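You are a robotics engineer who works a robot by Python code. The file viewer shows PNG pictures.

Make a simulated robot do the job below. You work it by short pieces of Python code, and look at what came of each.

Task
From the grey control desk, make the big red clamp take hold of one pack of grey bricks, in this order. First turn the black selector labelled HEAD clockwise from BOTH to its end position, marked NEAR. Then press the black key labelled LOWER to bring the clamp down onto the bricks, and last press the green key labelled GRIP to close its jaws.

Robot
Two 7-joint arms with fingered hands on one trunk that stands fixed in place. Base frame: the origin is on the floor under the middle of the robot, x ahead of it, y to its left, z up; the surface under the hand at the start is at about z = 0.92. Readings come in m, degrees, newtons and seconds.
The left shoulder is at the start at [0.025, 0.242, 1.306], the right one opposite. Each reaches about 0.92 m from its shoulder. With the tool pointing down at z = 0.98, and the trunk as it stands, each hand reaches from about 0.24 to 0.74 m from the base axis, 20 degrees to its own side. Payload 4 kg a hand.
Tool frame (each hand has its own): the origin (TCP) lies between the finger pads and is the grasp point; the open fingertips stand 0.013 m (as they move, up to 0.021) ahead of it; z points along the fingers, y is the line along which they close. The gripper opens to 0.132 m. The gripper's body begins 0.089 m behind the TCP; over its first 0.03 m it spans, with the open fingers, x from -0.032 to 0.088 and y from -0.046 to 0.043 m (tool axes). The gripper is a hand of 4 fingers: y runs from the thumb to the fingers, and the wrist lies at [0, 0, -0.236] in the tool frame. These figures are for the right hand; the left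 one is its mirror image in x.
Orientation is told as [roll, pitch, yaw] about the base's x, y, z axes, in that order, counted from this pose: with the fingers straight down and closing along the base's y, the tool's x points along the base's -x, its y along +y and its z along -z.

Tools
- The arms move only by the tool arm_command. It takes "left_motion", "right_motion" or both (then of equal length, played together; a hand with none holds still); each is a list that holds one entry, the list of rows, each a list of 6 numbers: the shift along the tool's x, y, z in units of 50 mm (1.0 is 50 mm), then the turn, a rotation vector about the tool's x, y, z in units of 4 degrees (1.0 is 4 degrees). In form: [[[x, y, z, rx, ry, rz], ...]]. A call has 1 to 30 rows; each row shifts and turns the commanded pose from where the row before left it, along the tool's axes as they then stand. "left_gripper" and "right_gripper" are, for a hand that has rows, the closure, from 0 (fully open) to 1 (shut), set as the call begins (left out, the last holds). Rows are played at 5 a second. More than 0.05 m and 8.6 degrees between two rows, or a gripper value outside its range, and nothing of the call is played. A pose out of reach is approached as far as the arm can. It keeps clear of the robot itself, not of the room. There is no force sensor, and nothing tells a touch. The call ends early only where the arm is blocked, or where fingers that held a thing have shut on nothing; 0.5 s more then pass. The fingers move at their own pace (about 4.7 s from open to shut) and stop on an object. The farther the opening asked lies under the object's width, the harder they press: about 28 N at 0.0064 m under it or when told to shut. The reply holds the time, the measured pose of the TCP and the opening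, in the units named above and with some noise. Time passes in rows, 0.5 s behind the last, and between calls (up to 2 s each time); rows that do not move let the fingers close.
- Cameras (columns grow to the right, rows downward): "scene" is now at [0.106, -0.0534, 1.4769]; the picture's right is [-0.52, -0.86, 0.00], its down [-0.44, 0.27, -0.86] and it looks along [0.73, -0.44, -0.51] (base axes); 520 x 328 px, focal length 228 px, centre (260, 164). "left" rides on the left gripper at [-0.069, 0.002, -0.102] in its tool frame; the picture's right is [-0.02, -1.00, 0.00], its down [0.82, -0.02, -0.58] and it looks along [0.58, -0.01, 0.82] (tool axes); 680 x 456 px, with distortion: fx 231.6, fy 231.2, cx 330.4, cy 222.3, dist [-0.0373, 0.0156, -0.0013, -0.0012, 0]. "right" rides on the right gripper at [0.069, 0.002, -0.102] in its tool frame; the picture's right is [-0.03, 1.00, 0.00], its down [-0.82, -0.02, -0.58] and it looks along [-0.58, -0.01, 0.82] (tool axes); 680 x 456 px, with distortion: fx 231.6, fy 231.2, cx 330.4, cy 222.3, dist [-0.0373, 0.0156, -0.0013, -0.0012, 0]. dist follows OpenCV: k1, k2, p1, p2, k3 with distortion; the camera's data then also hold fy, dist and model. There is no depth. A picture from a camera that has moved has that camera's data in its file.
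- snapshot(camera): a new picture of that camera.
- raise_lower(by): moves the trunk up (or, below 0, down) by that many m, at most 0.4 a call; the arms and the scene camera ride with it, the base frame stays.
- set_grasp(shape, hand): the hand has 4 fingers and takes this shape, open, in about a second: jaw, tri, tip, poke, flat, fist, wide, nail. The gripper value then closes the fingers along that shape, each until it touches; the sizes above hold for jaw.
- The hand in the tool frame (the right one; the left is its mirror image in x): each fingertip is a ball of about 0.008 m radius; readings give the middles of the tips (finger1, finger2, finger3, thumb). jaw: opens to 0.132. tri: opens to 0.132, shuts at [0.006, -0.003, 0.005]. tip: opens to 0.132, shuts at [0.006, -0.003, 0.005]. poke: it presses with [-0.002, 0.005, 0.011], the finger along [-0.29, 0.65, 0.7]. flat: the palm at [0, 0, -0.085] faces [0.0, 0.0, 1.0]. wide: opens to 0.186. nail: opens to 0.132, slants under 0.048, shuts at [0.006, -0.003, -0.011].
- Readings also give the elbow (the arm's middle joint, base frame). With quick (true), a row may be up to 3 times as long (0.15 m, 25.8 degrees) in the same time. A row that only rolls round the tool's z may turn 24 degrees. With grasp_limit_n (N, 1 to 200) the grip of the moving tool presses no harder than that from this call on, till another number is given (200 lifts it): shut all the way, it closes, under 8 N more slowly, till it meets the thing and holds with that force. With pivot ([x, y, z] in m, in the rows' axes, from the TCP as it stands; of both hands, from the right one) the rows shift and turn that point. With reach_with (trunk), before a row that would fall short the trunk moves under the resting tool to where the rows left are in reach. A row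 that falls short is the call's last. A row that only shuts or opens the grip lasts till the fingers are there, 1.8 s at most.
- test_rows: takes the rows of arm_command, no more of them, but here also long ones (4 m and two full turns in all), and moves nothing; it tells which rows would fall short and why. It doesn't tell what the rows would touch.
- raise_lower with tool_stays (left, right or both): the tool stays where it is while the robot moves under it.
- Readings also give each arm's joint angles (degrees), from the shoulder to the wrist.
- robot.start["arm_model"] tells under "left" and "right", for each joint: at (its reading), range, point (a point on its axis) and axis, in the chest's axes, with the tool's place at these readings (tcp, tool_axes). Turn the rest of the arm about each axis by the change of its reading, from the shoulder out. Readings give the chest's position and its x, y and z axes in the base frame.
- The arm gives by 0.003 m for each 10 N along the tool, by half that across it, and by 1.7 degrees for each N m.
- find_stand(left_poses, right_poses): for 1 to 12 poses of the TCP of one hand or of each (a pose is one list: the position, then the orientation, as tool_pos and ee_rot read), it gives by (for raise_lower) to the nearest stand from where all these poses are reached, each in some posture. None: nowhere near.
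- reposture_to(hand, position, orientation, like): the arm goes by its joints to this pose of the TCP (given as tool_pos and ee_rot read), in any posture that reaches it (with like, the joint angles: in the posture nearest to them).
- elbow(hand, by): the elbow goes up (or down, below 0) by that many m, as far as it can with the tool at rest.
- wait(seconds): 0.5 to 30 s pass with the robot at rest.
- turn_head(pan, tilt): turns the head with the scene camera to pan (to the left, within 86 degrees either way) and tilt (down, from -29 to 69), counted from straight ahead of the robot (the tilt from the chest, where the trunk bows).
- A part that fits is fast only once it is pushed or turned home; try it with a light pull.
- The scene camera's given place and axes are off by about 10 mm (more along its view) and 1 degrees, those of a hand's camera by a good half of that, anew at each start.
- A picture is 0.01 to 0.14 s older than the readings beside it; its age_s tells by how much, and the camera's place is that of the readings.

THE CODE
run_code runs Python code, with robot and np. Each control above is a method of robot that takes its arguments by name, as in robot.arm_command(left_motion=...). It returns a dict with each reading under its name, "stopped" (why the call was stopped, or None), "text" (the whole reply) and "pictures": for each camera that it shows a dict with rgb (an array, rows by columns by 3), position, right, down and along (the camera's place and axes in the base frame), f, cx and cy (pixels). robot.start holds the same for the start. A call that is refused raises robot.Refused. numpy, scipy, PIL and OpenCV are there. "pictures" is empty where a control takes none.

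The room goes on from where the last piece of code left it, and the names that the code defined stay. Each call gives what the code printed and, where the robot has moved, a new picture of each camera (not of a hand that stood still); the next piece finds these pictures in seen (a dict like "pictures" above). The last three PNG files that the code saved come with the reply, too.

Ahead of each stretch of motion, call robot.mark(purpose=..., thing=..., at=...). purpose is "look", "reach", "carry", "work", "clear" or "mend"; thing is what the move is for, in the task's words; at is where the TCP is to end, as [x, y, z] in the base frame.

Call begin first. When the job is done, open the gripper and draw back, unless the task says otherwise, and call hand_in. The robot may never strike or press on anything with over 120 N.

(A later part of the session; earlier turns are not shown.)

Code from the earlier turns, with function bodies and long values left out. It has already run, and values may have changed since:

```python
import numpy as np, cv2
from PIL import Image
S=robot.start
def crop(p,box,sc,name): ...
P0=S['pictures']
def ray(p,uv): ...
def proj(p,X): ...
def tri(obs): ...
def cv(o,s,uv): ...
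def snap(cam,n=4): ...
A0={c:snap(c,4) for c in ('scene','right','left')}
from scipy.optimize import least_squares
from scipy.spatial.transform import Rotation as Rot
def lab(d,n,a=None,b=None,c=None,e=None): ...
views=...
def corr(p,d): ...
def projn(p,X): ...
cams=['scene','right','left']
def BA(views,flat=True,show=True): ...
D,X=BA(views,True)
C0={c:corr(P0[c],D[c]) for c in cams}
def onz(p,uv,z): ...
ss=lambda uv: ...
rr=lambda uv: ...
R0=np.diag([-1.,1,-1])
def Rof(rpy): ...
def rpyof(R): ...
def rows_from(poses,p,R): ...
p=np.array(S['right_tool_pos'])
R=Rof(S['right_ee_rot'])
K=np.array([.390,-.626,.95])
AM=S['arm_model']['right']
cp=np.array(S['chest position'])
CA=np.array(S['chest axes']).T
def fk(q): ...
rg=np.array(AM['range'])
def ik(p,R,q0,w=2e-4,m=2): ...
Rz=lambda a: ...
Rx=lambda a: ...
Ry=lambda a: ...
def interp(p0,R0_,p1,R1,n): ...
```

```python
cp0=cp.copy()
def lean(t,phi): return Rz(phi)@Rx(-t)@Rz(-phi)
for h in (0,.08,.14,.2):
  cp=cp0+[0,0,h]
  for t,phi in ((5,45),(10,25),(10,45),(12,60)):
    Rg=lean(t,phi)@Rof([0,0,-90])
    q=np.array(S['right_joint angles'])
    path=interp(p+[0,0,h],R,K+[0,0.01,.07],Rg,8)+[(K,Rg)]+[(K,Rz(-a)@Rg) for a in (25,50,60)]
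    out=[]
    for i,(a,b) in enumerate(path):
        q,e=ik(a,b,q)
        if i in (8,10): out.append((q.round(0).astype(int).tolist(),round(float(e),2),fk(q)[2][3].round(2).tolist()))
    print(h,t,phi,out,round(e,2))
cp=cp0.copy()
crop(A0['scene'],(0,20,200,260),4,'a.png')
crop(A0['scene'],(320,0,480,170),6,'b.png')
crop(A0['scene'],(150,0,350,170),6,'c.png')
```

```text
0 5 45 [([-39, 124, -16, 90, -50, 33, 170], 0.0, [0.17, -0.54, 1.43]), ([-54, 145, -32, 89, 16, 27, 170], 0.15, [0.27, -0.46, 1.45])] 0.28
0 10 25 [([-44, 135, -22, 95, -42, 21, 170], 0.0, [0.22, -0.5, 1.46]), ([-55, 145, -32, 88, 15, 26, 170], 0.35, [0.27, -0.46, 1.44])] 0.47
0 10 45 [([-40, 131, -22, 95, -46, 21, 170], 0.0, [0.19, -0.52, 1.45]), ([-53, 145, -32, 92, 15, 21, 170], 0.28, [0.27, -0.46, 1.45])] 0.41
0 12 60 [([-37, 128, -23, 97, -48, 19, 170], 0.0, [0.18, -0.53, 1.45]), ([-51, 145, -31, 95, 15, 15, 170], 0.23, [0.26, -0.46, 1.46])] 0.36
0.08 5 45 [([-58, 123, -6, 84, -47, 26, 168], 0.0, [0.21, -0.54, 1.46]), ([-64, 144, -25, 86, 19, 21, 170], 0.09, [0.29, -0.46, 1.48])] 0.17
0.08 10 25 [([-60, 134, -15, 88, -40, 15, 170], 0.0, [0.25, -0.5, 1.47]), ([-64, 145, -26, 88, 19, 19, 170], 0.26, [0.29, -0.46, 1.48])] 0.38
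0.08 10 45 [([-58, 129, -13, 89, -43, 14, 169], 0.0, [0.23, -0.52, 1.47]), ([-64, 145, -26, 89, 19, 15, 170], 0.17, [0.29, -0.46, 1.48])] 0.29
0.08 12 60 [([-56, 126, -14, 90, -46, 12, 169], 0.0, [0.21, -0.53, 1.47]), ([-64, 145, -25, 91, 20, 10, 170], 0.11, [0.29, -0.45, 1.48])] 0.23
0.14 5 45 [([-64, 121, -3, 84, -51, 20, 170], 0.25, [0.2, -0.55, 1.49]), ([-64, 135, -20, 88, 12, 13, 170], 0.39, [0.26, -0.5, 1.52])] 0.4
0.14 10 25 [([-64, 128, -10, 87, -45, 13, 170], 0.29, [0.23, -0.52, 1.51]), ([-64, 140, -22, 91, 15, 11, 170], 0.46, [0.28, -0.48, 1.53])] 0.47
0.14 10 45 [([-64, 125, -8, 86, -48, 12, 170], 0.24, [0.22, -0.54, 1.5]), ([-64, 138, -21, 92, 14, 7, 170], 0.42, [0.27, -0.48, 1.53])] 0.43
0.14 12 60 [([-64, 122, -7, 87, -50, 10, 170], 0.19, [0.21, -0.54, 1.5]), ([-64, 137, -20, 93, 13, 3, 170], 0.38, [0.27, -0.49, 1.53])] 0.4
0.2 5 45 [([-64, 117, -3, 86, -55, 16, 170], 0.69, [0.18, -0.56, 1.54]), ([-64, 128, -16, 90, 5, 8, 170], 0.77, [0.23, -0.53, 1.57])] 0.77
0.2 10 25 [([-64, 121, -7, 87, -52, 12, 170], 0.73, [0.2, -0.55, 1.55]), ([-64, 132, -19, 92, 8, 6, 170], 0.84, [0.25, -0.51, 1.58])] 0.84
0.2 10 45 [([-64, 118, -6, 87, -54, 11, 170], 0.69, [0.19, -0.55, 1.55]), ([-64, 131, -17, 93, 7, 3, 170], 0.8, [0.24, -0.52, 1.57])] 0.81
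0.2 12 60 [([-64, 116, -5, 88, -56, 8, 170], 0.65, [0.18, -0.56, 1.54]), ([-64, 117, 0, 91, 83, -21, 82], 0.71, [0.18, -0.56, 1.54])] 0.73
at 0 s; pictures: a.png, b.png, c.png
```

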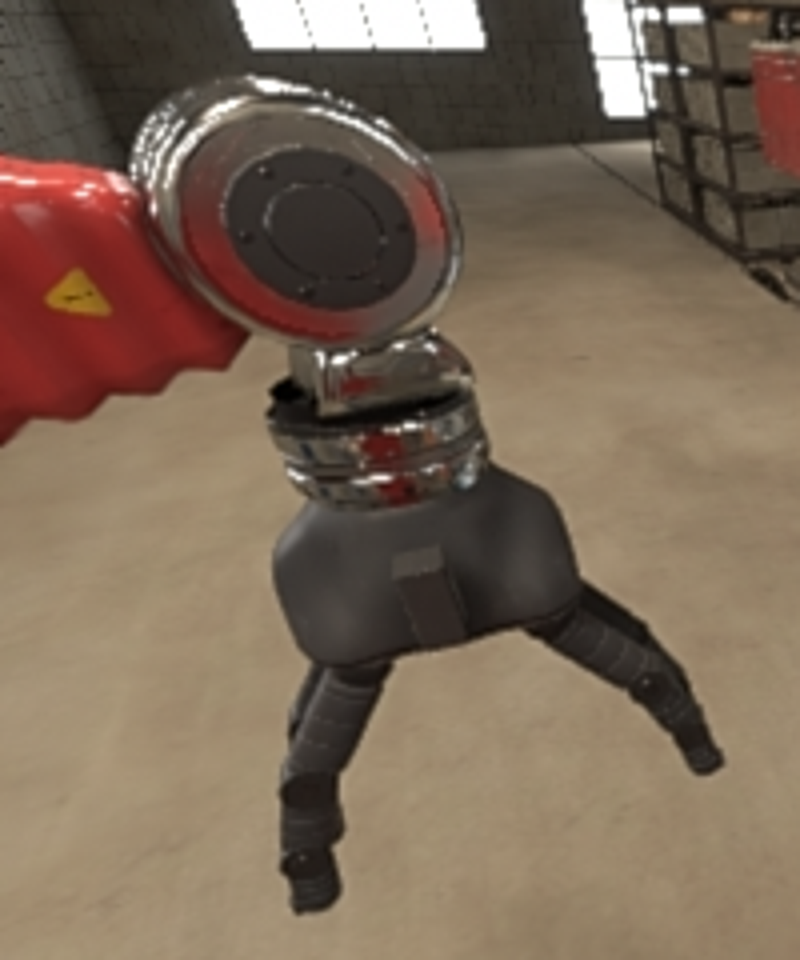

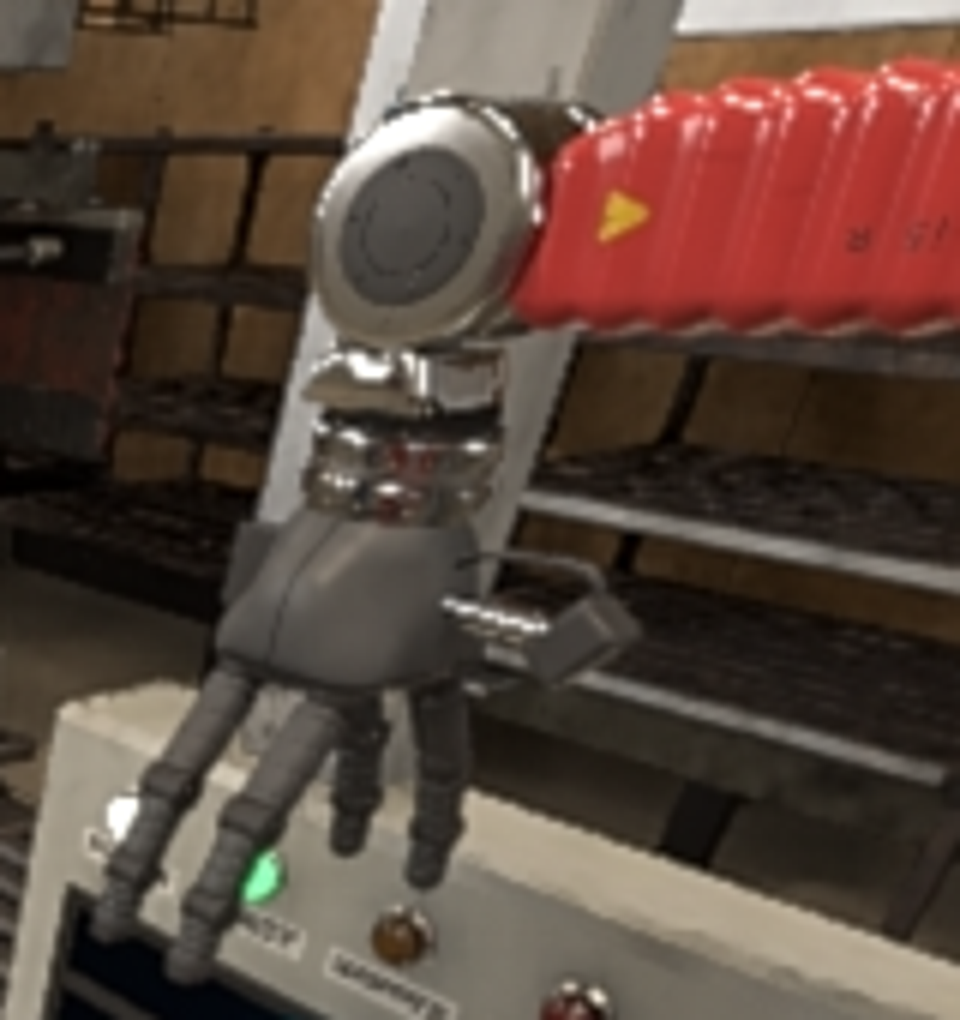

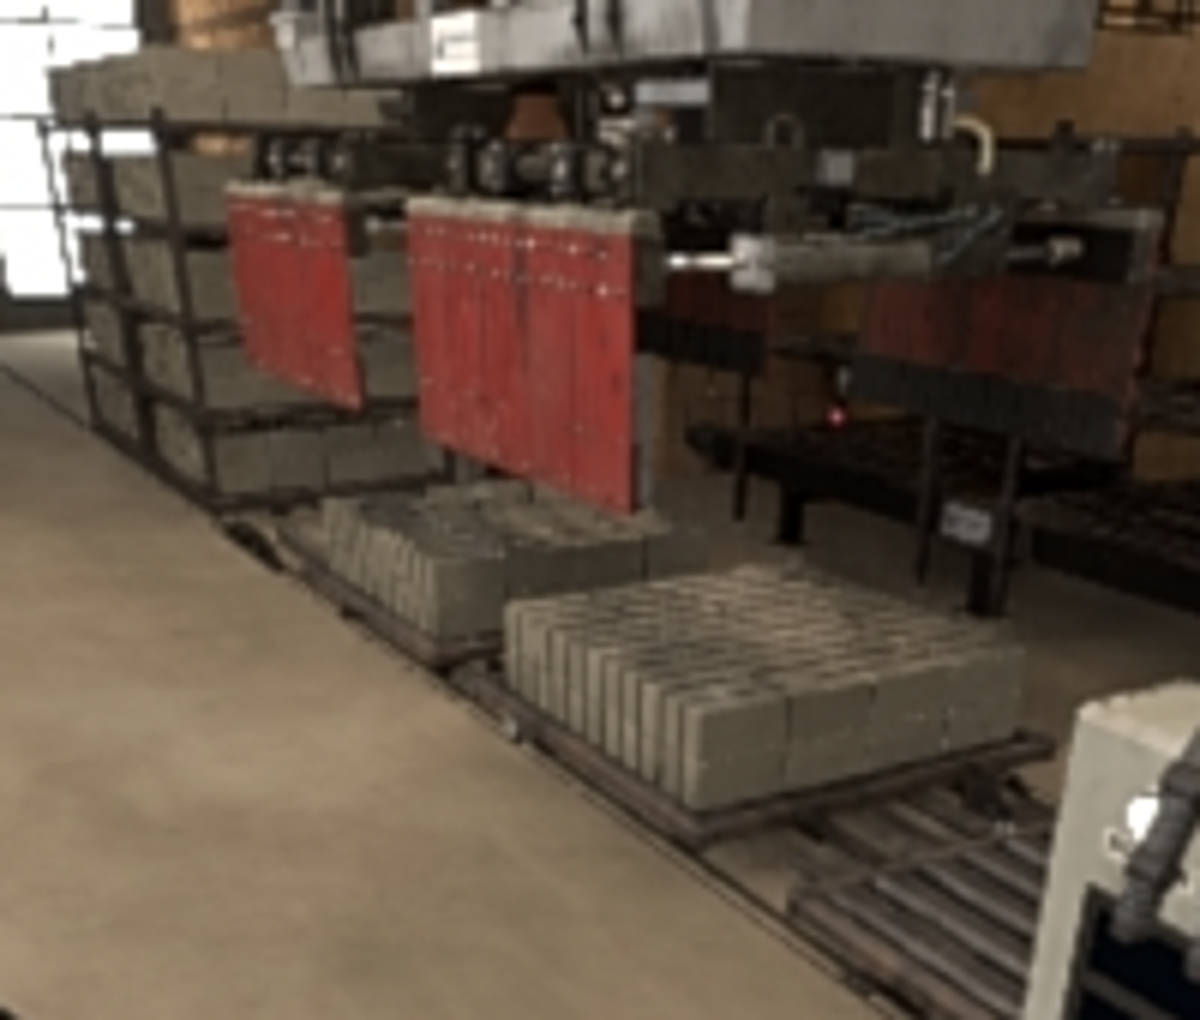

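```python
for t,phi in ((0,0),(6,75),(6,90),(8,80),(10,70),(10,80),(10,90),(12,80)):
    Rg=lean(t,phi)@Rof([0,0,-90])
    q=np.array(S['right_joint angles'])
    path=interp(p,R,K+[0,0.01,.07],Rg,8)+[(K,Rg)]+[(K,Rz(-a)@Rg) for a in (15,30,40,45,50,55,60,65)]
    out=[]
    for i,(a,b) in enumerate(path):
        q,e=ik(a,b,q)
        if i in (8,12): out.append((q.round(0).astype(int).tolist(),round(float(e),2),fk(q)[2][5].round(3).tolist()))
    print(t,phi,out)
    print('    ',robot.test_rows(right_motion=rows_from(path,p,R))['text'].split('\n')[0][:170])
```

```text
0 0 [([-41, 119, -8, 85, -53, 44, 169], 0.0, [0.39, -0.626, 1.186]), ([-54, 144, -30, 85, 12, 33, 170], 0.0, [0.39, -0.626, 1.186])]
     right hand would fall short: row 16, 17 (row 16: joint 2, 7 at its end (1 is at the shoulder); short by 0.002 m and 5.0 degrees; another posture of the arm reaches the la
6 75 [([-36, 120, -15, 91, -54, 34, 170], 0.0, [0.366, -0.62, 1.185]), ([-52, 145, -30, 91, 12, 23, 170], 0.02, [0.376, -0.606, 1.185])]
     right hand would fall short: row 15, 16, 17 (row 15: joint 2, 7 at its end (1 is at the shoulder); short by 0.001 m and 5.0 degrees; another posture of the arm reaches th
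6 90 [([-34, 116, -13, 89, -56, 38, 169], 0.0, [0.365, -0.626, 1.185]), ([-50, 144, -30, 91, 11, 23, 170], 0.0, [0.372, -0.609, 1.185])]
     right hand would fall short: row 16, 17 (row 16: joint 2, 7 at its end (1 is at the shoulder); short by 0.002 m and 5.0 degrees; another posture of the arm reaches the la
8 80 [([-33, 119, -17, 92, -55, 32, 170], 0.0, [0.358, -0.62, 1.184]), ([-51, 145, -30, 93, 11, 20, 170], 0.01, [0.37, -0.6, 1.184])]
     right hand would fall short: row 15, 16, 17 (row 15: joint 2, 7 at its end (1 is at the shoulder); short by 0.001 m and 5.0 degrees; another posture of the arm reaches th
10 70 [([-35, 123, -20, 94, -52, 26, 170], 0.0, [0.351, -0.612, 1.183]), ([-50, 145, -31, 95, 11, 17, 170], 0.08, [0.365, -0.596, 1.181])]
     right hand would fall short: row 14, 15, 16, 17 (row 14: joint 2, 7 at its end (1 is at the shoulder); short by 0.001 m and 5.0 degrees; another posture of the arm reache
10 80 [([-32, 119, -19, 93, -55, 29, 170], 0.0, [0.35, -0.619, 1.183]), ([-50, 145, -30, 95, 11, 16, 170], 0.01, [0.365, -0.594, 1.182])]
     right hand would fall short: row 15, 16, 17 (row 15: joint 2, 7 at its end (1 is at the shoulder); short by 0.001 m and 5.0 degrees; another posture of the arm reaches th
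10 90 [([-29, 115, -18, 92, -58, 33, 170], 0.0, [0.349, -0.626, 1.183]), ([-49, 143, -30, 95, 10, 16, 170], 0.0, [0.361, -0.597, 1.183])]
     right hand would fall short: row 16, 17 (row 16: joint 2, 7 at its end (1 is at the shoulder); short by 0.002 m and 5.0 degrees; another posture of the arm reaches the la
12 80 [([-31, 119, -21, 95, -55, 26, 170], 0.0, [0.342, -0.618, 1.181]), ([-49, 145, -30, 97, 11, 13, 170], 0.02, [0.36, -0.588, 1.181])]
     right hand would fall short: row 15, 16, 17 (row 15: joint 2, 7 at its end (1 is at the shoulder); short by 0.002 m and 5.0 degrees; another posture of the arm reaches th
at 0 s; pictures: scene
```

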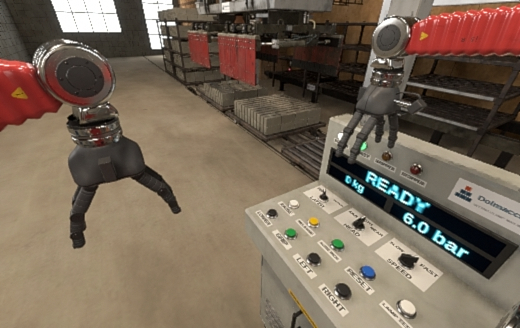

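```python
from PIL import ImageDraw
def tips(r,h='right'): return np.array(r[h+'_tool_pos'])+np.array(r[h+'_fingertips'])@Rof(r[h+'_ee_rot']).T
def sph(pc,c,r=.008):
    d=c-pc['position'];d/=np.linalg.norm(d);a=np.cross(d,[0.1,0.2,1]);a/=np.linalg.norm(a);b=np.cross(d,a)
    t=np.linspace(0,2*np.pi,40)[:,None]; return c+r*(a*np.cos(t)+b*np.sin(t))
def over(pc,box,s,curves,name,gamma=1):
    im=Image.fromarray((255*(pc['rgb']/255.)**gamma).astype(np.uint8)).crop(box); im=im.resize((im.width*s,im.height*s),Image.BICUBIC); dr=ImageDraw.Draw(im)
    for cam,cu,col in curves:
        uv=(projn(cam,cu)-np.array(box[:2])+.5)*s-.5
        dr.line([tuple(x) for x in uv],fill=col,width=1)
    im.save(name)
cur=lambda c,T:[(C0[c],sph(C0[c],t),'lime') for t in T]+[(P0[c],sph(P0[c],t),'red') for t in T]
over(A0['right'],(140,135,530,275),4,cur('right',tips(S)),'a.png',.6)
over(A0['scene'],(325,120,410,180),12,cur('scene',tips(S)),'b.png',.6)
over(A0['scene'],(55,185,195,260),8,cur('scene',tips(S,'left')),'c.png',.6)
for uv,w,ax in (((388.4,36.7),(0.393,-0.549,1.466),(-0.08,0.997,0)),((81,77.6),(0.471,-0.0224,1.430),(.976,.215,0))):
    o,d=ray(C0['scene'],uv); s=np.linalg.lstsq(np.c_[d,-np.array(ax)],np.array(w)-o,rcond=None); print(s[0],np.sqrt(s[1]))
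```

```text
[0.53522231 0.03532977] [0.00179513]
[ 0.3108068  -0.06157989] [0.00239668]
at 0 s; pictures: a.png, b.png, c.png
```

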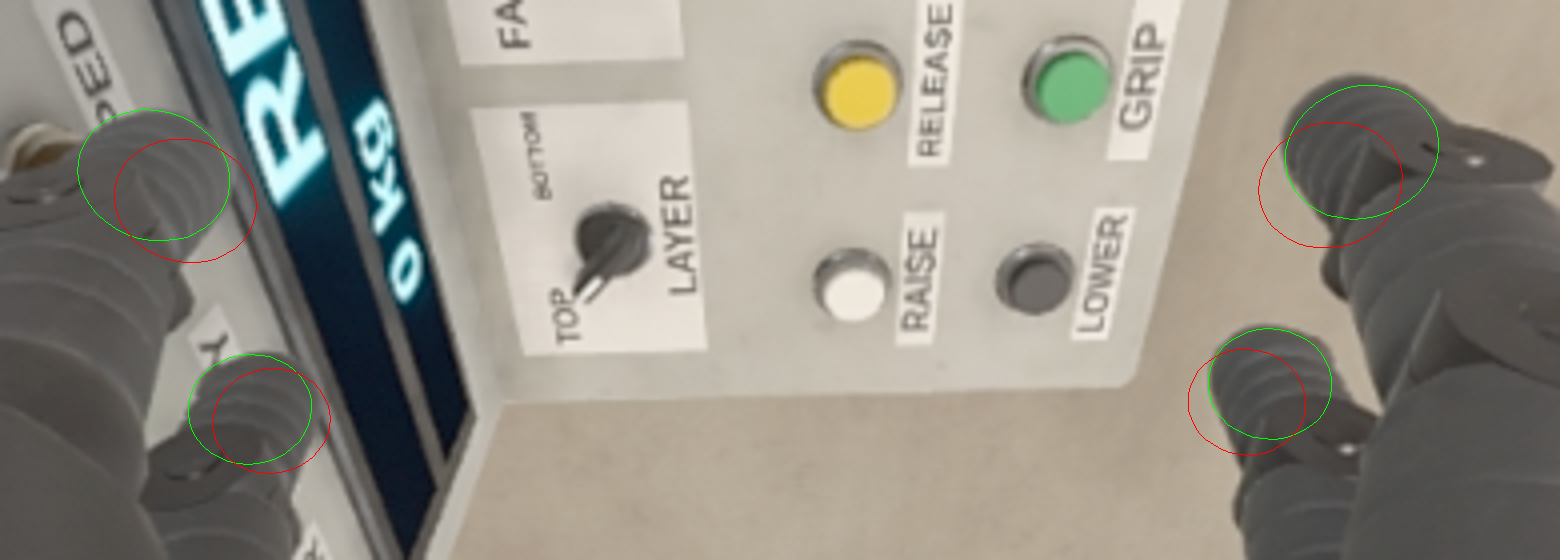

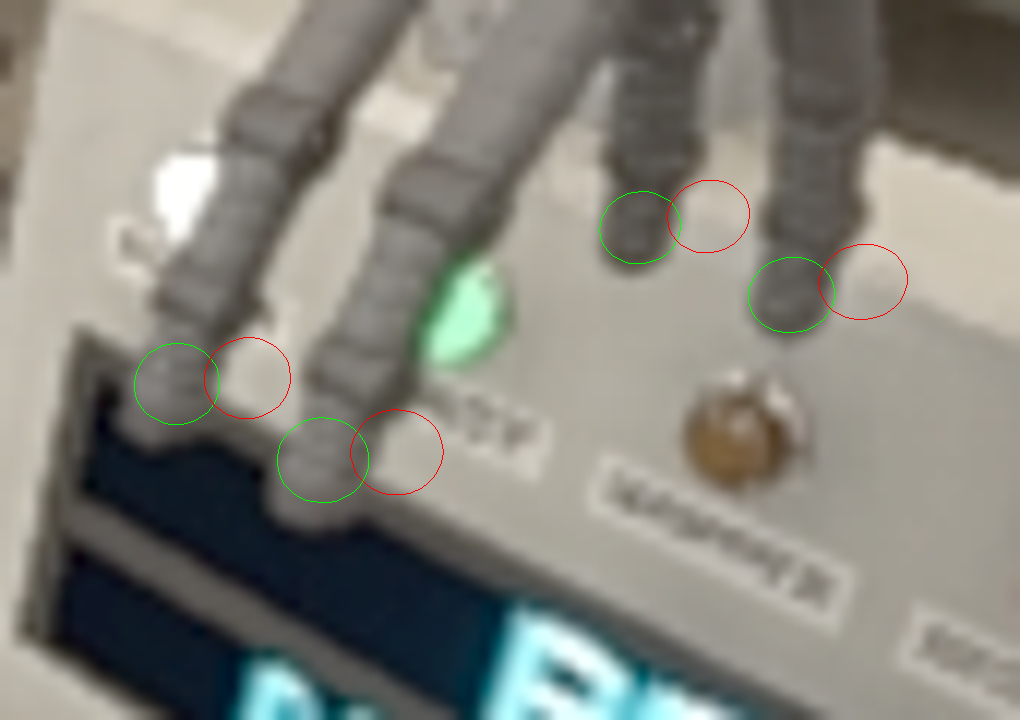

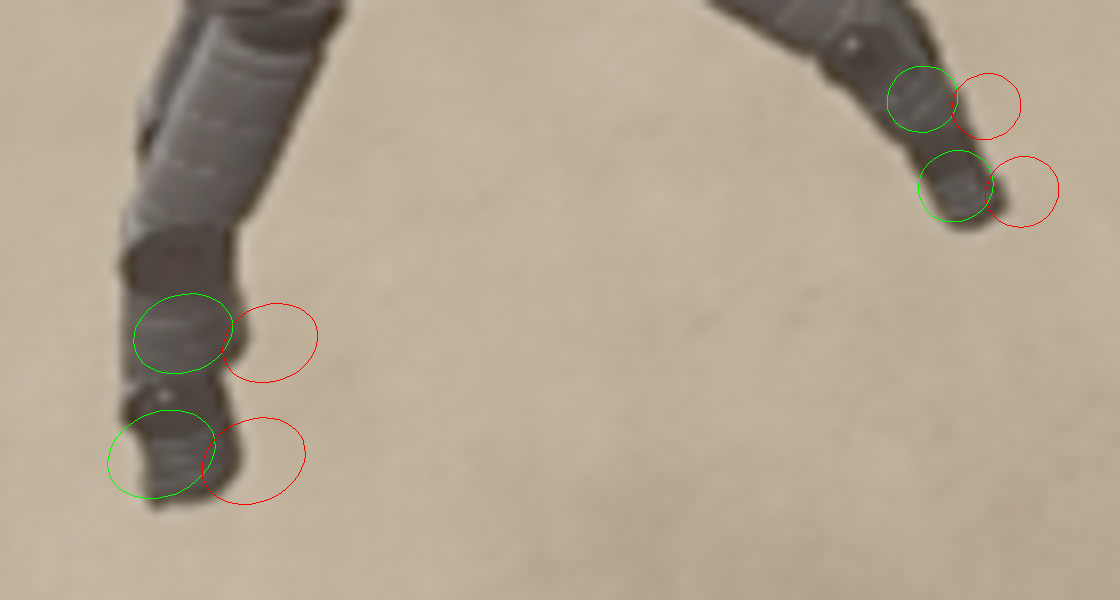

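```python
def ease(n,ramp=3):
    v=np.array([min(1,(i+1)/ramp,(n-i)/ramp) for i in range(n)]); return np.cumsum(v)/v.sum()
def seg(p0,Ra,p1,Rb,n,ramp=3):
    rv=Rot.from_matrix(Ra.T@Rb).as_rotvec()
    return [(p0+(p1-p0)*s,Ra@Rot.from_rotvec(rv*s).as_matrix()) for s in ease(n,ramp)]
cmd=[np.array(S['right_tool_pos']),Rof(S['right_ee_rot'])]
def show(r):
    for k in ('stopped','clock','right_tool_pos','right_ee_rot','right_finger_gap','right_fingertips','right_joint angles','right_elbow','chest position'): print(k,r.get(k))
def go(path,**kw):
    r=robot.arm_command(right_motion=rows_from(path,*cmd),**kw)
    cmd[0],cmd[1]=np.array(path[-1][0]),path[-1][1]
    show(r); print('cmd',cmd[0].round(4),rpyof(cmd[1]).round(1)); return r
Rg=lean(7,70)@Rof([0,0,-90])
pre=K+np.array([-.004,.008,.055])
path=seg(*cmd,pre,Rg,16)
print(robot.test_rows(right_motion=rows_from(path,*cmd))['text'])
robot.mark(purpose='reach',thing='black selector labelled HEAD',at=K.tolist())
r1=go(path,right_gripper=.70)
print(r1['text'])
```

```text
every row is in reach
right fingertips at the last pose, as now bent (base frame): [[0.458, -0.6, 1.01], [0.458, -0.636, 1.011], [0.311, -0.636, 0.995], [0.311, -0.6, 0.993]]
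stopped None
clock 4.3
right_tool_pos [0.3858, -0.618, 1.0069]
right_ee_rot [6.5, -2.5, -89.7]
right_finger_gap 0.0378
right_fingertips [[0.0178, 0.0268, 0.0053], [-0.0171, 0.0265, 0.0055], [-0.0184, -0.0276, 0.0059], [0.0176, -0.0282, 0.0062]]
right_joint angles [-22.3, 123.7, -23.0, 96.8, -54.0, 37.2, 171.5]
right_elbow [0.1236, -0.5424, 1.4682]
chest position [0.0067, 0.0009, 1.3037]
cmd [ 0.386 -0.618  1.005] [  6.6  -2.4 -90.1]
clock: 4.3
left_tool_pos: [0.4712, -0.0219, 1.1941]
left_ee_rot: [0.0, 0.1, -0.1]
left_finger_gap: 0.1318
left_shape: jaw
left_fingertips: [[-0.018, 0.0737, 0.0057], [0.018, 0.075, 0.0047], [0.018, -0.0737, 0.0046], [-0.0181, -0.0744, 0.005]]
left_joint angles: [100.9, 11.8, -82.1, 87.8, -80.6, 100.1, -12.5]
left_elbow: [0.3714, 0.2848, 1.37]
right_tool_pos: [0.3858, -0.618, 1.0069]
right_ee_rot: [6.5, -2.5, -89.7]
right_finger_gap: 0.0378
right_shape: jaw
right_fingertips: [[0.0178, 0.0268, 0.0053], [-0.0171, 0.0265, 0.0055], [-0.0184, -0.0276, 0.0059], [0.0176, -0.0282, 0.0062]]
right_joint angles: [-22.3, 123.7, -23.0, 96.8, -54.0, 37.2, 171.5]
right_elbow: [0.1236, -0.5424, 1.4682]
right joints allow a turn about the tool's z of: [50.0, -350.0]
trunk travel left (down, up): [-0.532, 0.224]
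chest position: [0.0067, 0.0009, 1.3037]
chest axes: [[0.9998, -0.0003, -0.0196], [0.0003, 1.0, 0.0], [0.0196, 0.0, 0.9998]]
head pan, tilt: [-31.2, 30.9]
at 4 s; pictures: scene, right
```

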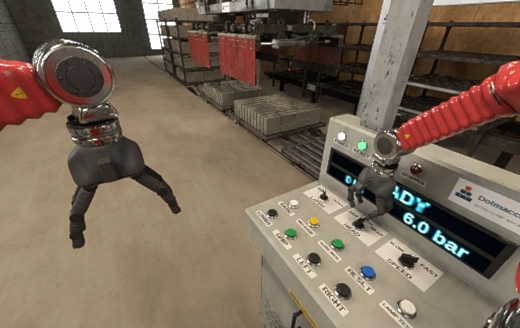

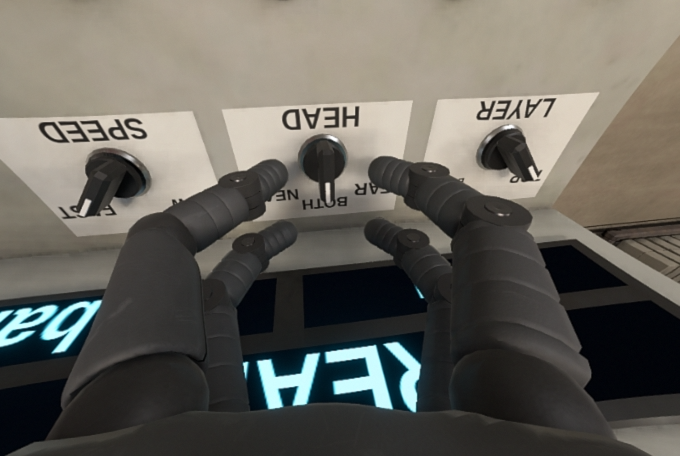

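```python
A1={c:snap(c,3) for c in ('scene','right')}
crop(A1['right'],(180,80,460,240),5,'a.png')
crop(A1['right'],(420,80,620,220),6,'b.png')
crop(A1['right'],(40,100,220,250),6,'c.png')
print({k:v for k,v in A1['right'].items() if k!='rgb'})
```

```text
scene [1.38777878e-17 0.00000000e+00 0.00000000e+00] [0.00000000e+00 5.55111512e-17 0.00000000e+00]
right [0. 0. 0.] [0.00000000e+00 0.00000000e+00 1.11022302e-16]
{'position': array([ 0.3743, -0.5446,  1.106 ]), 'right': array([ 0.9933, -0.0176,  0.1141]), 'down': array([-0.0835, -0.792 ,  0.6048]), 'along': array([ 0.0797, -0.6103, -0.7882]), 'f': 231.6, 'cx': 330.4, 'cy': 222.3, 'fy': 231.2, 'dist': array([-0.0373,  0.0156, -0.0013, -0.0012,  0.    ]), 'model': 'radial', 'age_s': 0.052}
at 4 s; pictures: a.png, b.png, c.png
```

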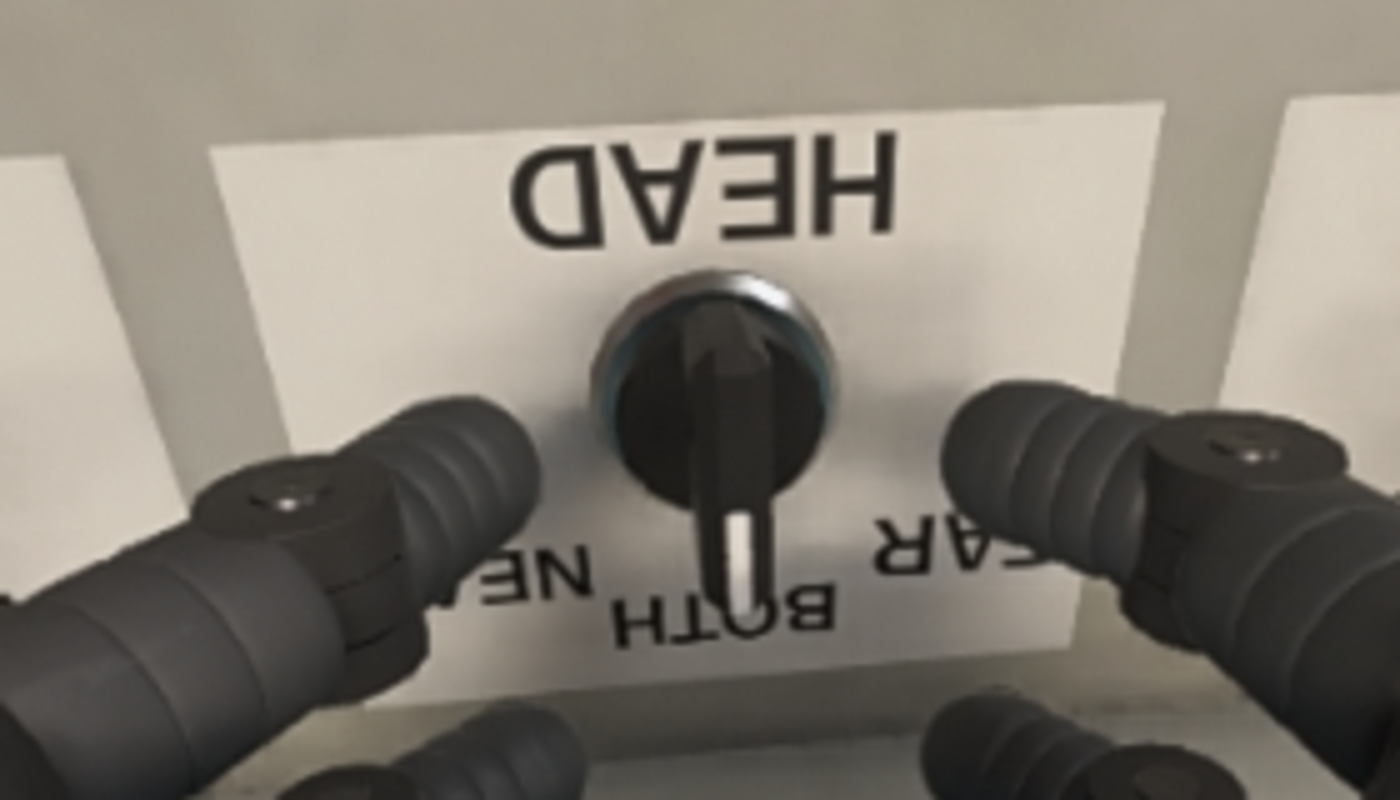

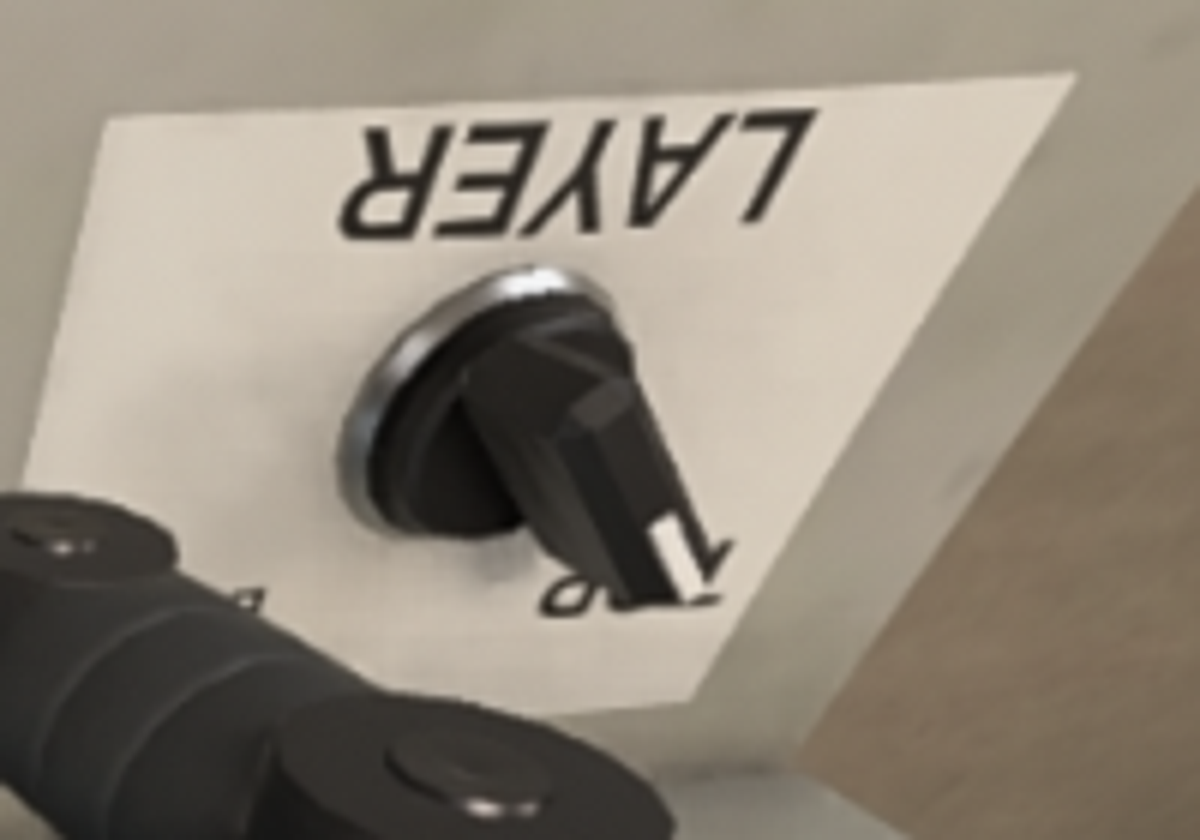

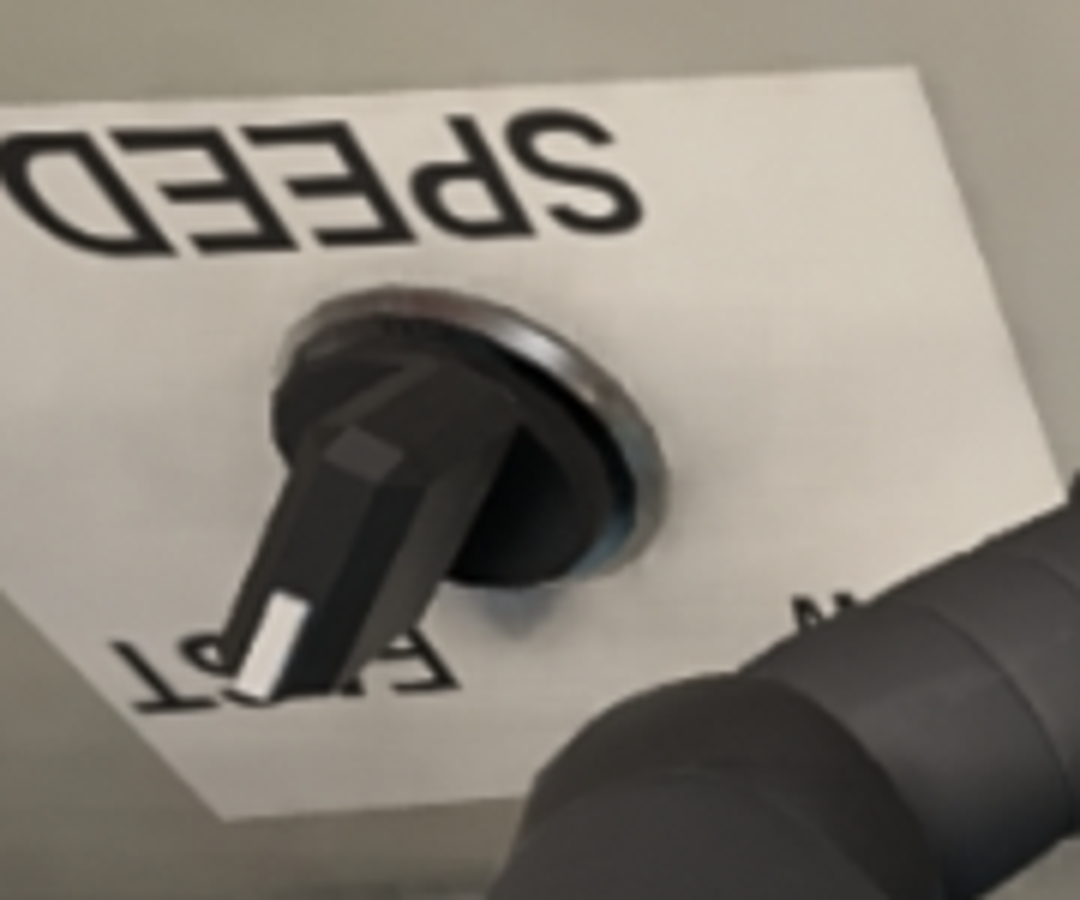

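```python
a=lambda uv:cv((180,80),5,uv); b=lambda uv:cv((420,80),6,uv); c=lambda uv:cv((40,100),6,uv)
o1={'pHa':a((1165,100)),'pHd':a((208,147)),'pHb':a((1070,647)),'pHc':a((364,710)),'pLd':b((106,117)),'pLa':b((1080,70)),'pLb':b((692,701)),'pSa':c((917,65)),'pSc':c((222,822)),
 'wH0':a((740,615)),'wH1':a((738,513)),'wL0':b((697,597)),'wL1':b((660,521)),'wSm':c((271,646))}
views[1][2].update({'wH0':cv((250,80),16,(216,511)),'wH1':cv((250,80),16,(408,510)),'pLb':cv((220,0),4,(203,895)),'wL0':cv((220,0),4,(255,841)),'wL1':cv((220,0),4,(279,819))})
views[0][2]['wSm']=cv((335,200),11,(888,620)); views[2][2]['wSm']=cv((580,215),13,(628,561))
views.append(('right',A1['right'],o1))
D,X=BA(views,True)
c1=corr(A1['right'],D['right']); zt=X['wH0'][2]; z0=X['pHa'][2]
for n,uv,z in (('bez l',a((589,388)),z0),('bez r',a((838,378)),z0),('bez top',a((718,268)),z0),('tail top',a((730,372)),zt),('tail cham',a((730,350)),zt-.004),('wl',a((692,420)),zt-.004),('wr',a((775,420)),zt-.004),('tailbase',a((720,304)),z0+.011),('disc l',a((615,410)),z0+.01),('disc r',a((826,405)),z0+.01),('S0',c((249,696)),zt),('S1',c((292,596)),zt)):
    print(n,onz(c1,uv,z).round(4))
over(A1['right'],(220,120,440,280),6,[(c1,sph(c1,t),'lime') for t in tips(r1)],'a.png',.6)
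```

```text
cost 43.94661203365461 167 plane [ 0.9187 -0.     -0.      0.0103] [0.0037 0.0005 0.0005 0.0004]
scene [ 6.1 -0.5  2.6] [-0.24  0.83 -0.66]
right [0.8 2.2 6. ] [-0.06  0.07  0.35]
left [-3.   2.9  2.8] [ 0.47 -0.33  0.19]
LOWER [ 0.578  -0.4114  0.929 ] [0.0015 0.0015 0.0037]
GRIP [ 0.4751 -0.4099  0.929 ] [0.0011 0.001  0.0037]
RELEASE [ 0.4754 -0.5062  0.9292] [0.0008 0.001  0.0037]
RAISE [ 0.5797 -0.5061  0.929 ] [0.0013 0.0014 0.0037]
AUTO [ 0.3703 -0.5051  0.929 ] [0.0007 0.0007 0.0037]
LEFT [ 0.3705 -0.4098  0.929 ] [0.001  0.0008 0.0037]
RESET [ 0.2661 -0.5039  0.929 ] [0.0009 0.0012 0.0037]
pHa [ 0.4589 -0.5835  0.9188] [0.0006 0.0007 0.0037]
pHd [ 0.3194 -0.5837  0.9188] [0.0005 0.0007 0.0037]
pHc [ 0.3193 -0.6831  0.9188] [0.0006 0.0008 0.0037]
pHb [ 0.4588 -0.683   0.9187] [0.0008 0.0008 0.0037]
wSm [ 0.22   -0.6346  0.9522] [0.0008 0.0011 0.0037]
wH0 [ 0.389  -0.6464  0.9538] [0.0006 0.0012 0.0041]
wH1 [ 0.389  -0.6279  0.9557] [0.0006 0.0011 0.0043]
wL0 [ 0.5648 -0.6412  0.9521] [0.0019 0.0014 0.004 ]
wL1 [ 0.5524 -0.6289  0.952 ] [0.0019 0.0013 0.004 ]
bez l [ 0.3687 -0.6226  0.9188]
bez r [ 0.4099 -0.6237  0.9188]
bez top [ 0.3906 -0.6047  0.9188]
tail top [ 0.3887 -0.6079  0.9538]
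tail cham [ 0.3892 -0.6064  0.9498]
wl [ 0.3835 -0.616   0.9498]
wr [ 0.3952 -0.6169  0.9498]
tailbase [ 0.3897 -0.6067  0.9298]
disc l [ 0.3727 -0.6225  0.9288]
disc r [ 0.4062 -0.6241  0.9288]
S0 [ 0.2152 -0.6401  0.9538]
S1 [ 0.2277 -0.6276  0.9538]
at 4 s; pictures: a.png
```

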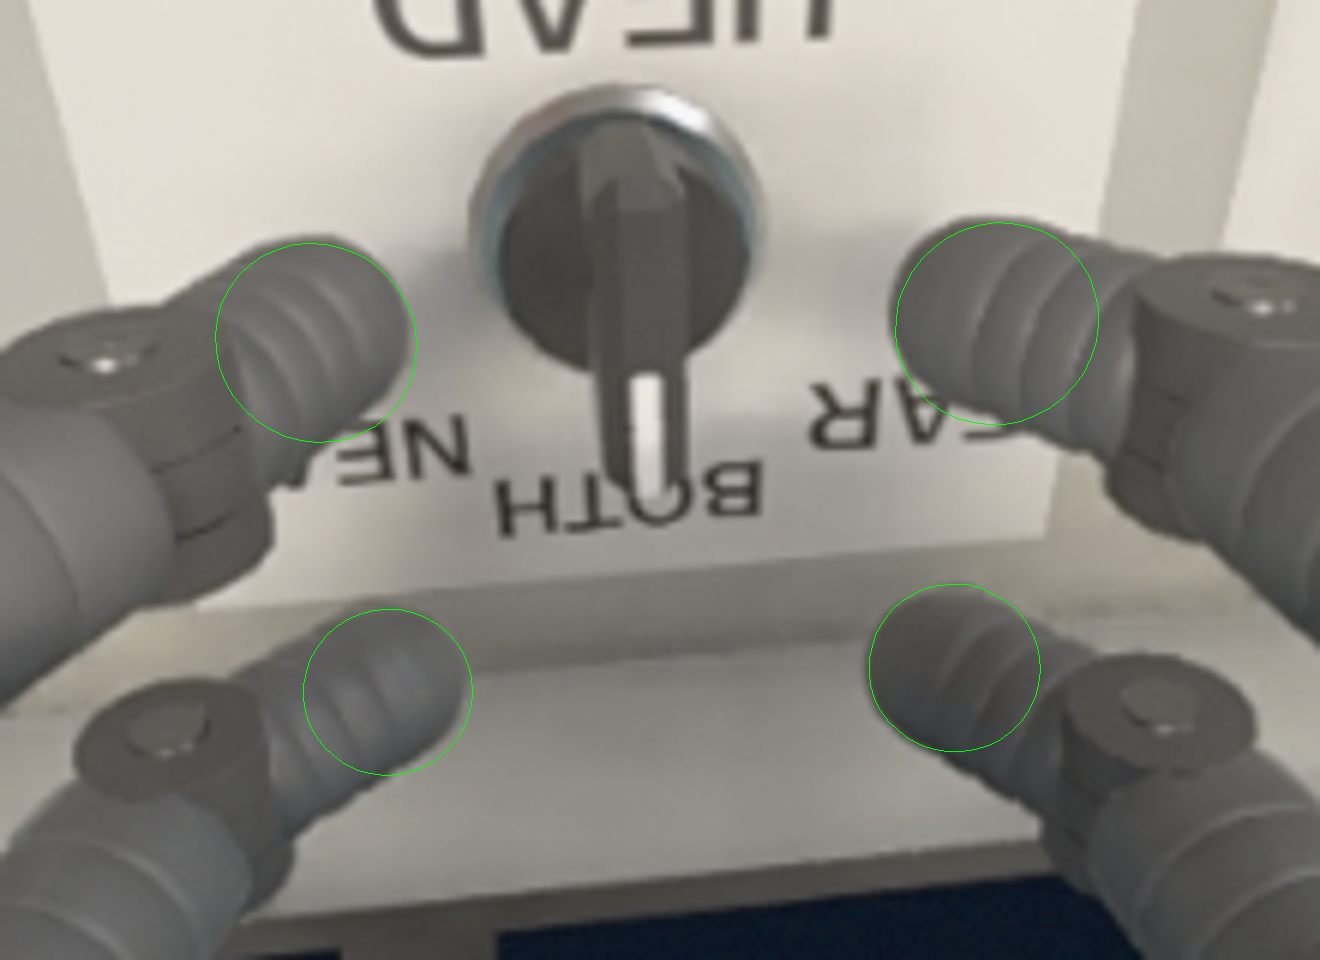

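```python
KA=np.array([.3892,-.6255,.9415])
G=KA-.0055*Rg[:,2]
robot.mark(purpose='reach',thing='black selector labelled HEAD',at=G.tolist())
r2=go(seg(*cmd,G,Rg,6,2),right_gripper=.74)
if r2['stopped'] is None and np.linalg.norm(np.array(r2['right_tool_pos'])-G)<.004:
    r3=go([(G,Rg)],right_gripper=1.0,grasp_limit_n=18)
```

```text
stopped None
clock 6.1
right_tool_pos [0.3871, -0.6255, 0.9509]
right_ee_rot [6.5, -2.5, -89.7]
right_finger_gap 0.0327
right_fingertips [[0.0179, 0.0244, 0.0049], [-0.0177, 0.0244, 0.0044], [-0.0174, -0.0249, 0.0055], [0.0182, -0.0245, 0.0056]]
right_joint angles [-36.6, 124.6, -19.7, 92.6, -45.7, 28.5, 165.2]
right_elbow [0.1646, -0.5402, 1.4418]
chest position [0.0066, 0.0009, 1.3037]
cmd [ 0.3886 -0.6253  0.947 ] [  6.6  -2.4 -90.1]
at 6 s; pictures: scene, right
```

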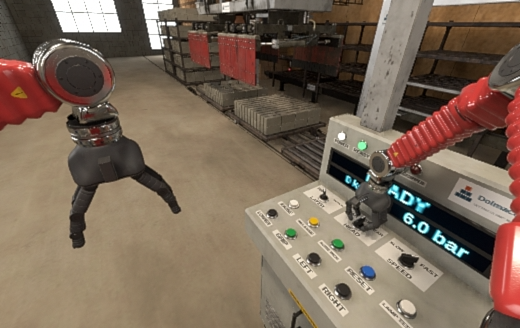

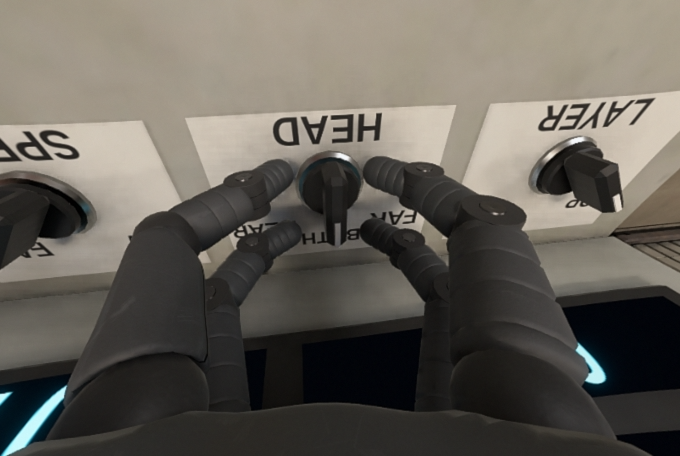

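```python
s=robot.snapshot(camera='right'); show(s)
pc=corr(s['pictures']['right'],D['right'])
def tcp_from_cam(pp):
    Rc=np.array([pp['right'],pp['down'],pp['along']]).T
    return pp['position']+Rc@tc, Rc@Rct
pp=r2['pictures']['right']; Rc=np.array([pp['right'],pp['down'],pp['along']]).T
tc=np.mean([np.array([q['pictures']['right'][k] for k in ('right','down','along')])@(np.array(q['right_tool_pos'])-q['pictures']['right']['position']) for q in (S,r1,r2)],0)
Rct=Rc.T@Rof(r2['right_ee_rot'])
for q in (S,r1,r2,s): print(tcp_from_cam(q['pictures']['right'])[0].round(4),q.get('right_tool_pos'))
print(tcp_from_cam(A1['right'])[0].round(4))
plate=np.array([X[k] for k in ('pHa','pHb','pHc','pHd','pHa')])
over(s['pictures']['right'],(180,90,470,280),5,[(pc,plate,'lime'),(pc,np.array([X['wH0'],X['wH1']]),'red')],'a.png',.6)
```

```text
stopped None
clock None
right_tool_pos None
right_ee_rot None
right_finger_gap None
right_fingertips None
right_joint angles None
right_elbow None
chest position None
Traceback (most recent call last):
  File "code15", line 7, in <module>
    pp=r2['pictures']['right']; Rc=np.array([pp['right'],pp['down'],pp['along']]).T
       ~~~~~~~~~~~~~~^^^^^^^^^
KeyError: 'right'
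at 6 s; pictures: none, as the robot has not moved
```

```python
print(s['text'])
pp=P0['right']; Rc=np.array([pp['right'],pp['down'],pp['along']]).T
Rct=Rc.T@Rof(S['right_ee_rot']); tc=-Rct@np.array([.069,.002,-.102])
for pp in (P0['right'],A1['right'],seen['right'],s['pictures']['right']):
    t,Rr=tcp_from_cam(pp); print(t.round(4),rpyof(Rr).round(1))
plate=np.array([X[k] for k in ('pHa','pHb','pHc','pHd','pHa')])
over(s['pictures']['right'],(180,90,470,280),5,[(pc,plate,'lime'),(pc,np.array([X['wH0'],X['wH1']]),'red')],'a.png',.6)
```

```text
taken
[ 0.3927 -0.5482  1.2319] [ 0.1 -0.1 -0.2]
[ 0.3841 -0.6179  1.0075] [  6.6  -2.5 -90. ]
[ 0.387  -0.6248  0.9502] [  6.7  -2.4 -90.1]
[ 0.387  -0.6248  0.9502] [  6.7  -2.4 -90.1]
at 6 s; pictures: a.png
```

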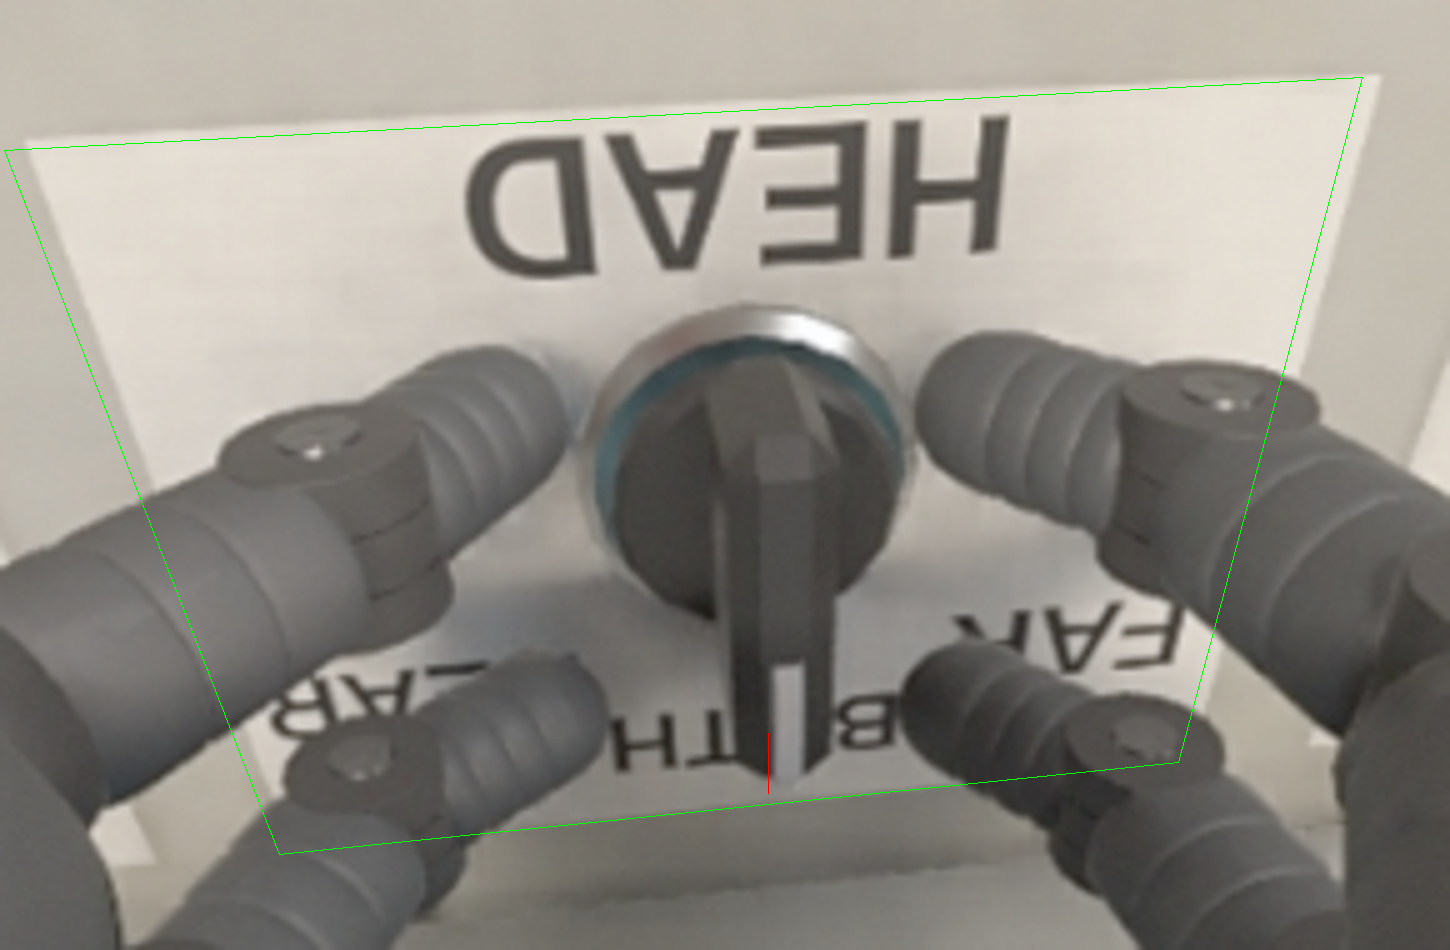

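```python
def subpix(p,uv,w=4):
    g=cv2.cvtColor(p['rgb'],cv2.COLOR_RGB2GRAY)
    return cv2.cornerSubPix(g,np.array([[uv]],np.float32),(w,w),(-1,-1),(3,50,.001))[0,0].astype(float)
def locate(p,obs):
    pc=corr(p,D['right']); t0,Rr=tcp_from_cam(p); ks=list(obs)
    def mv(v):
        Q=Rot.from_rotvec(v[3:]).as_matrix(); q=dict(pc); q['position']=t0+v[:3]+Q@(pc['position']-t0)
        for k in ('right','down','along'): q[k]=Q@pc[k]
        return q
    f=lambda v:np.r_[((projn(mv(v),np.array([X[k] for k in ks]))-np.array([obs[k] for k in ks]))/.5).ravel(),v[:3]/.004,v[3:]/np.radians(.3)]
    so=least_squares(f,np.zeros(6),x_scale=1e-3); v=so.x
    print('shift',(v[:3]*1000).round(1),np.degrees(v[3:]).round(2),'res',np.abs(so.fun[:-6]).max()*.5)
    return t0+v[:3],Rot.from_rotvec(v[3:]).as_matrix()@Rr,mv(v)
p2=s['pictures']['right']; a=lambda uv:cv((180,90),5,uv)
ob={'pHa':a((1382,75)),'pHd':a((24,139)),'pSb':a((155,863)),'pLd':(490,103),'pSa':(141,121)}
ob={k:subpix(p2,v) for k,v in ob.items()}; print(ob)
t2,R2,c2=locate(p2,ob); print(t2.round(4),rpyof(R2).round(1))
print((t2+np.array(r2['right_fingertips'])@R2.T).round(4))
a1=lambda uv:cv((180,80),5,uv)
print(tri([(c2,a((789,663))),(c1,a1((738,513))),(corr(P0['right'],D['right']),views[1][2]['wH1'])]))
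print(tri([(c2,a((789,785))),(c1,a1((740,615))),(corr(P0['right'],D['right']),views[1][2]['wH0'])]))
print(tri([(c2,a((785,480))),(c1,a1((730,372)))]),tri([(c2,a((762,357))),(c1,a1((720,304)))]))
```

```text
{'pHa': array([455.74002075, 104.4855423 ]), 'pHd': array([184.53421021, 117.57714081]), 'pSb': array([210.49127197, 261.60122681]), 'pLd': array([489.92669678, 103.47489929]), 'pSa': array([141.52156067, 120.0296402 ])}
shift [-2.  -0.5 -0. ] [-0.07  0.03  0.12] res 0.4623904852739713
[ 0.3851 -0.6253  0.9502] [  6.6  -2.5 -90. ]
[[ 0.4099 -0.6075  0.9474]
 [ 0.4098 -0.643   0.9494]
 [ 0.361  -0.6431  0.9426]
 [ 0.3614 -0.6075  0.9411]]
(array([ 0.38923567, -0.62822157,  0.95483621]), [array([0.1, 0.2]), array([ 0.2, -0.2]), array([-0. , -0.2])])
(array([ 0.3891878 , -0.64659828,  0.95315073]), [array([-0.3,  0.2]), array([ 0.3, -0.2]), array([-0., -0.])])
(array([ 0.38871957, -0.6073594 ,  0.95508612]), [array([-0.2,  0.1]), array([ 0.2, -0.1])]) (array([ 0.38999014, -0.60704198,  0.92846147]), [array([-0.2,  0.1]), array([ 0.2, -0.1])])
at 6 s; pictures: none, as the robot has not moved
```

```python
off=np.array([.003,-.0005,-.0015])
robot.mark(purpose='reach',thing='black selector labelled HEAD',at=G.tolist())
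r3=go(seg(*cmd,G+off,Rg,2,1)+[(G+off,Rg)]*3,right_gripper=1.0,grasp_limit_n=18)
```

```text
stopped None
clock 7.6
right_tool_pos [0.3893, -0.6261, 0.9463]
right_ee_rot [6.3, -2.3, -89.8]
right_finger_gap 0.0061
right_fingertips [[0.018, 0.0109, 0.0053], [-0.0181, 0.0104, 0.005], [-0.0183, -0.0112, 0.0049], [0.0181, -0.0106, 0.0054]]
right_joint angles [-39.1, 126.6, -20.0, 91.8, -39.9, 27.1, 161.3]
right_elbow [0.1786, -0.5331, 1.4425]
chest position [0.0066, 0.0005, 1.3042]
cmd [ 0.3916 -0.6258  0.9455] [  6.6  -2.4 -90.1]
at 8 s; pictures: scene, right
```

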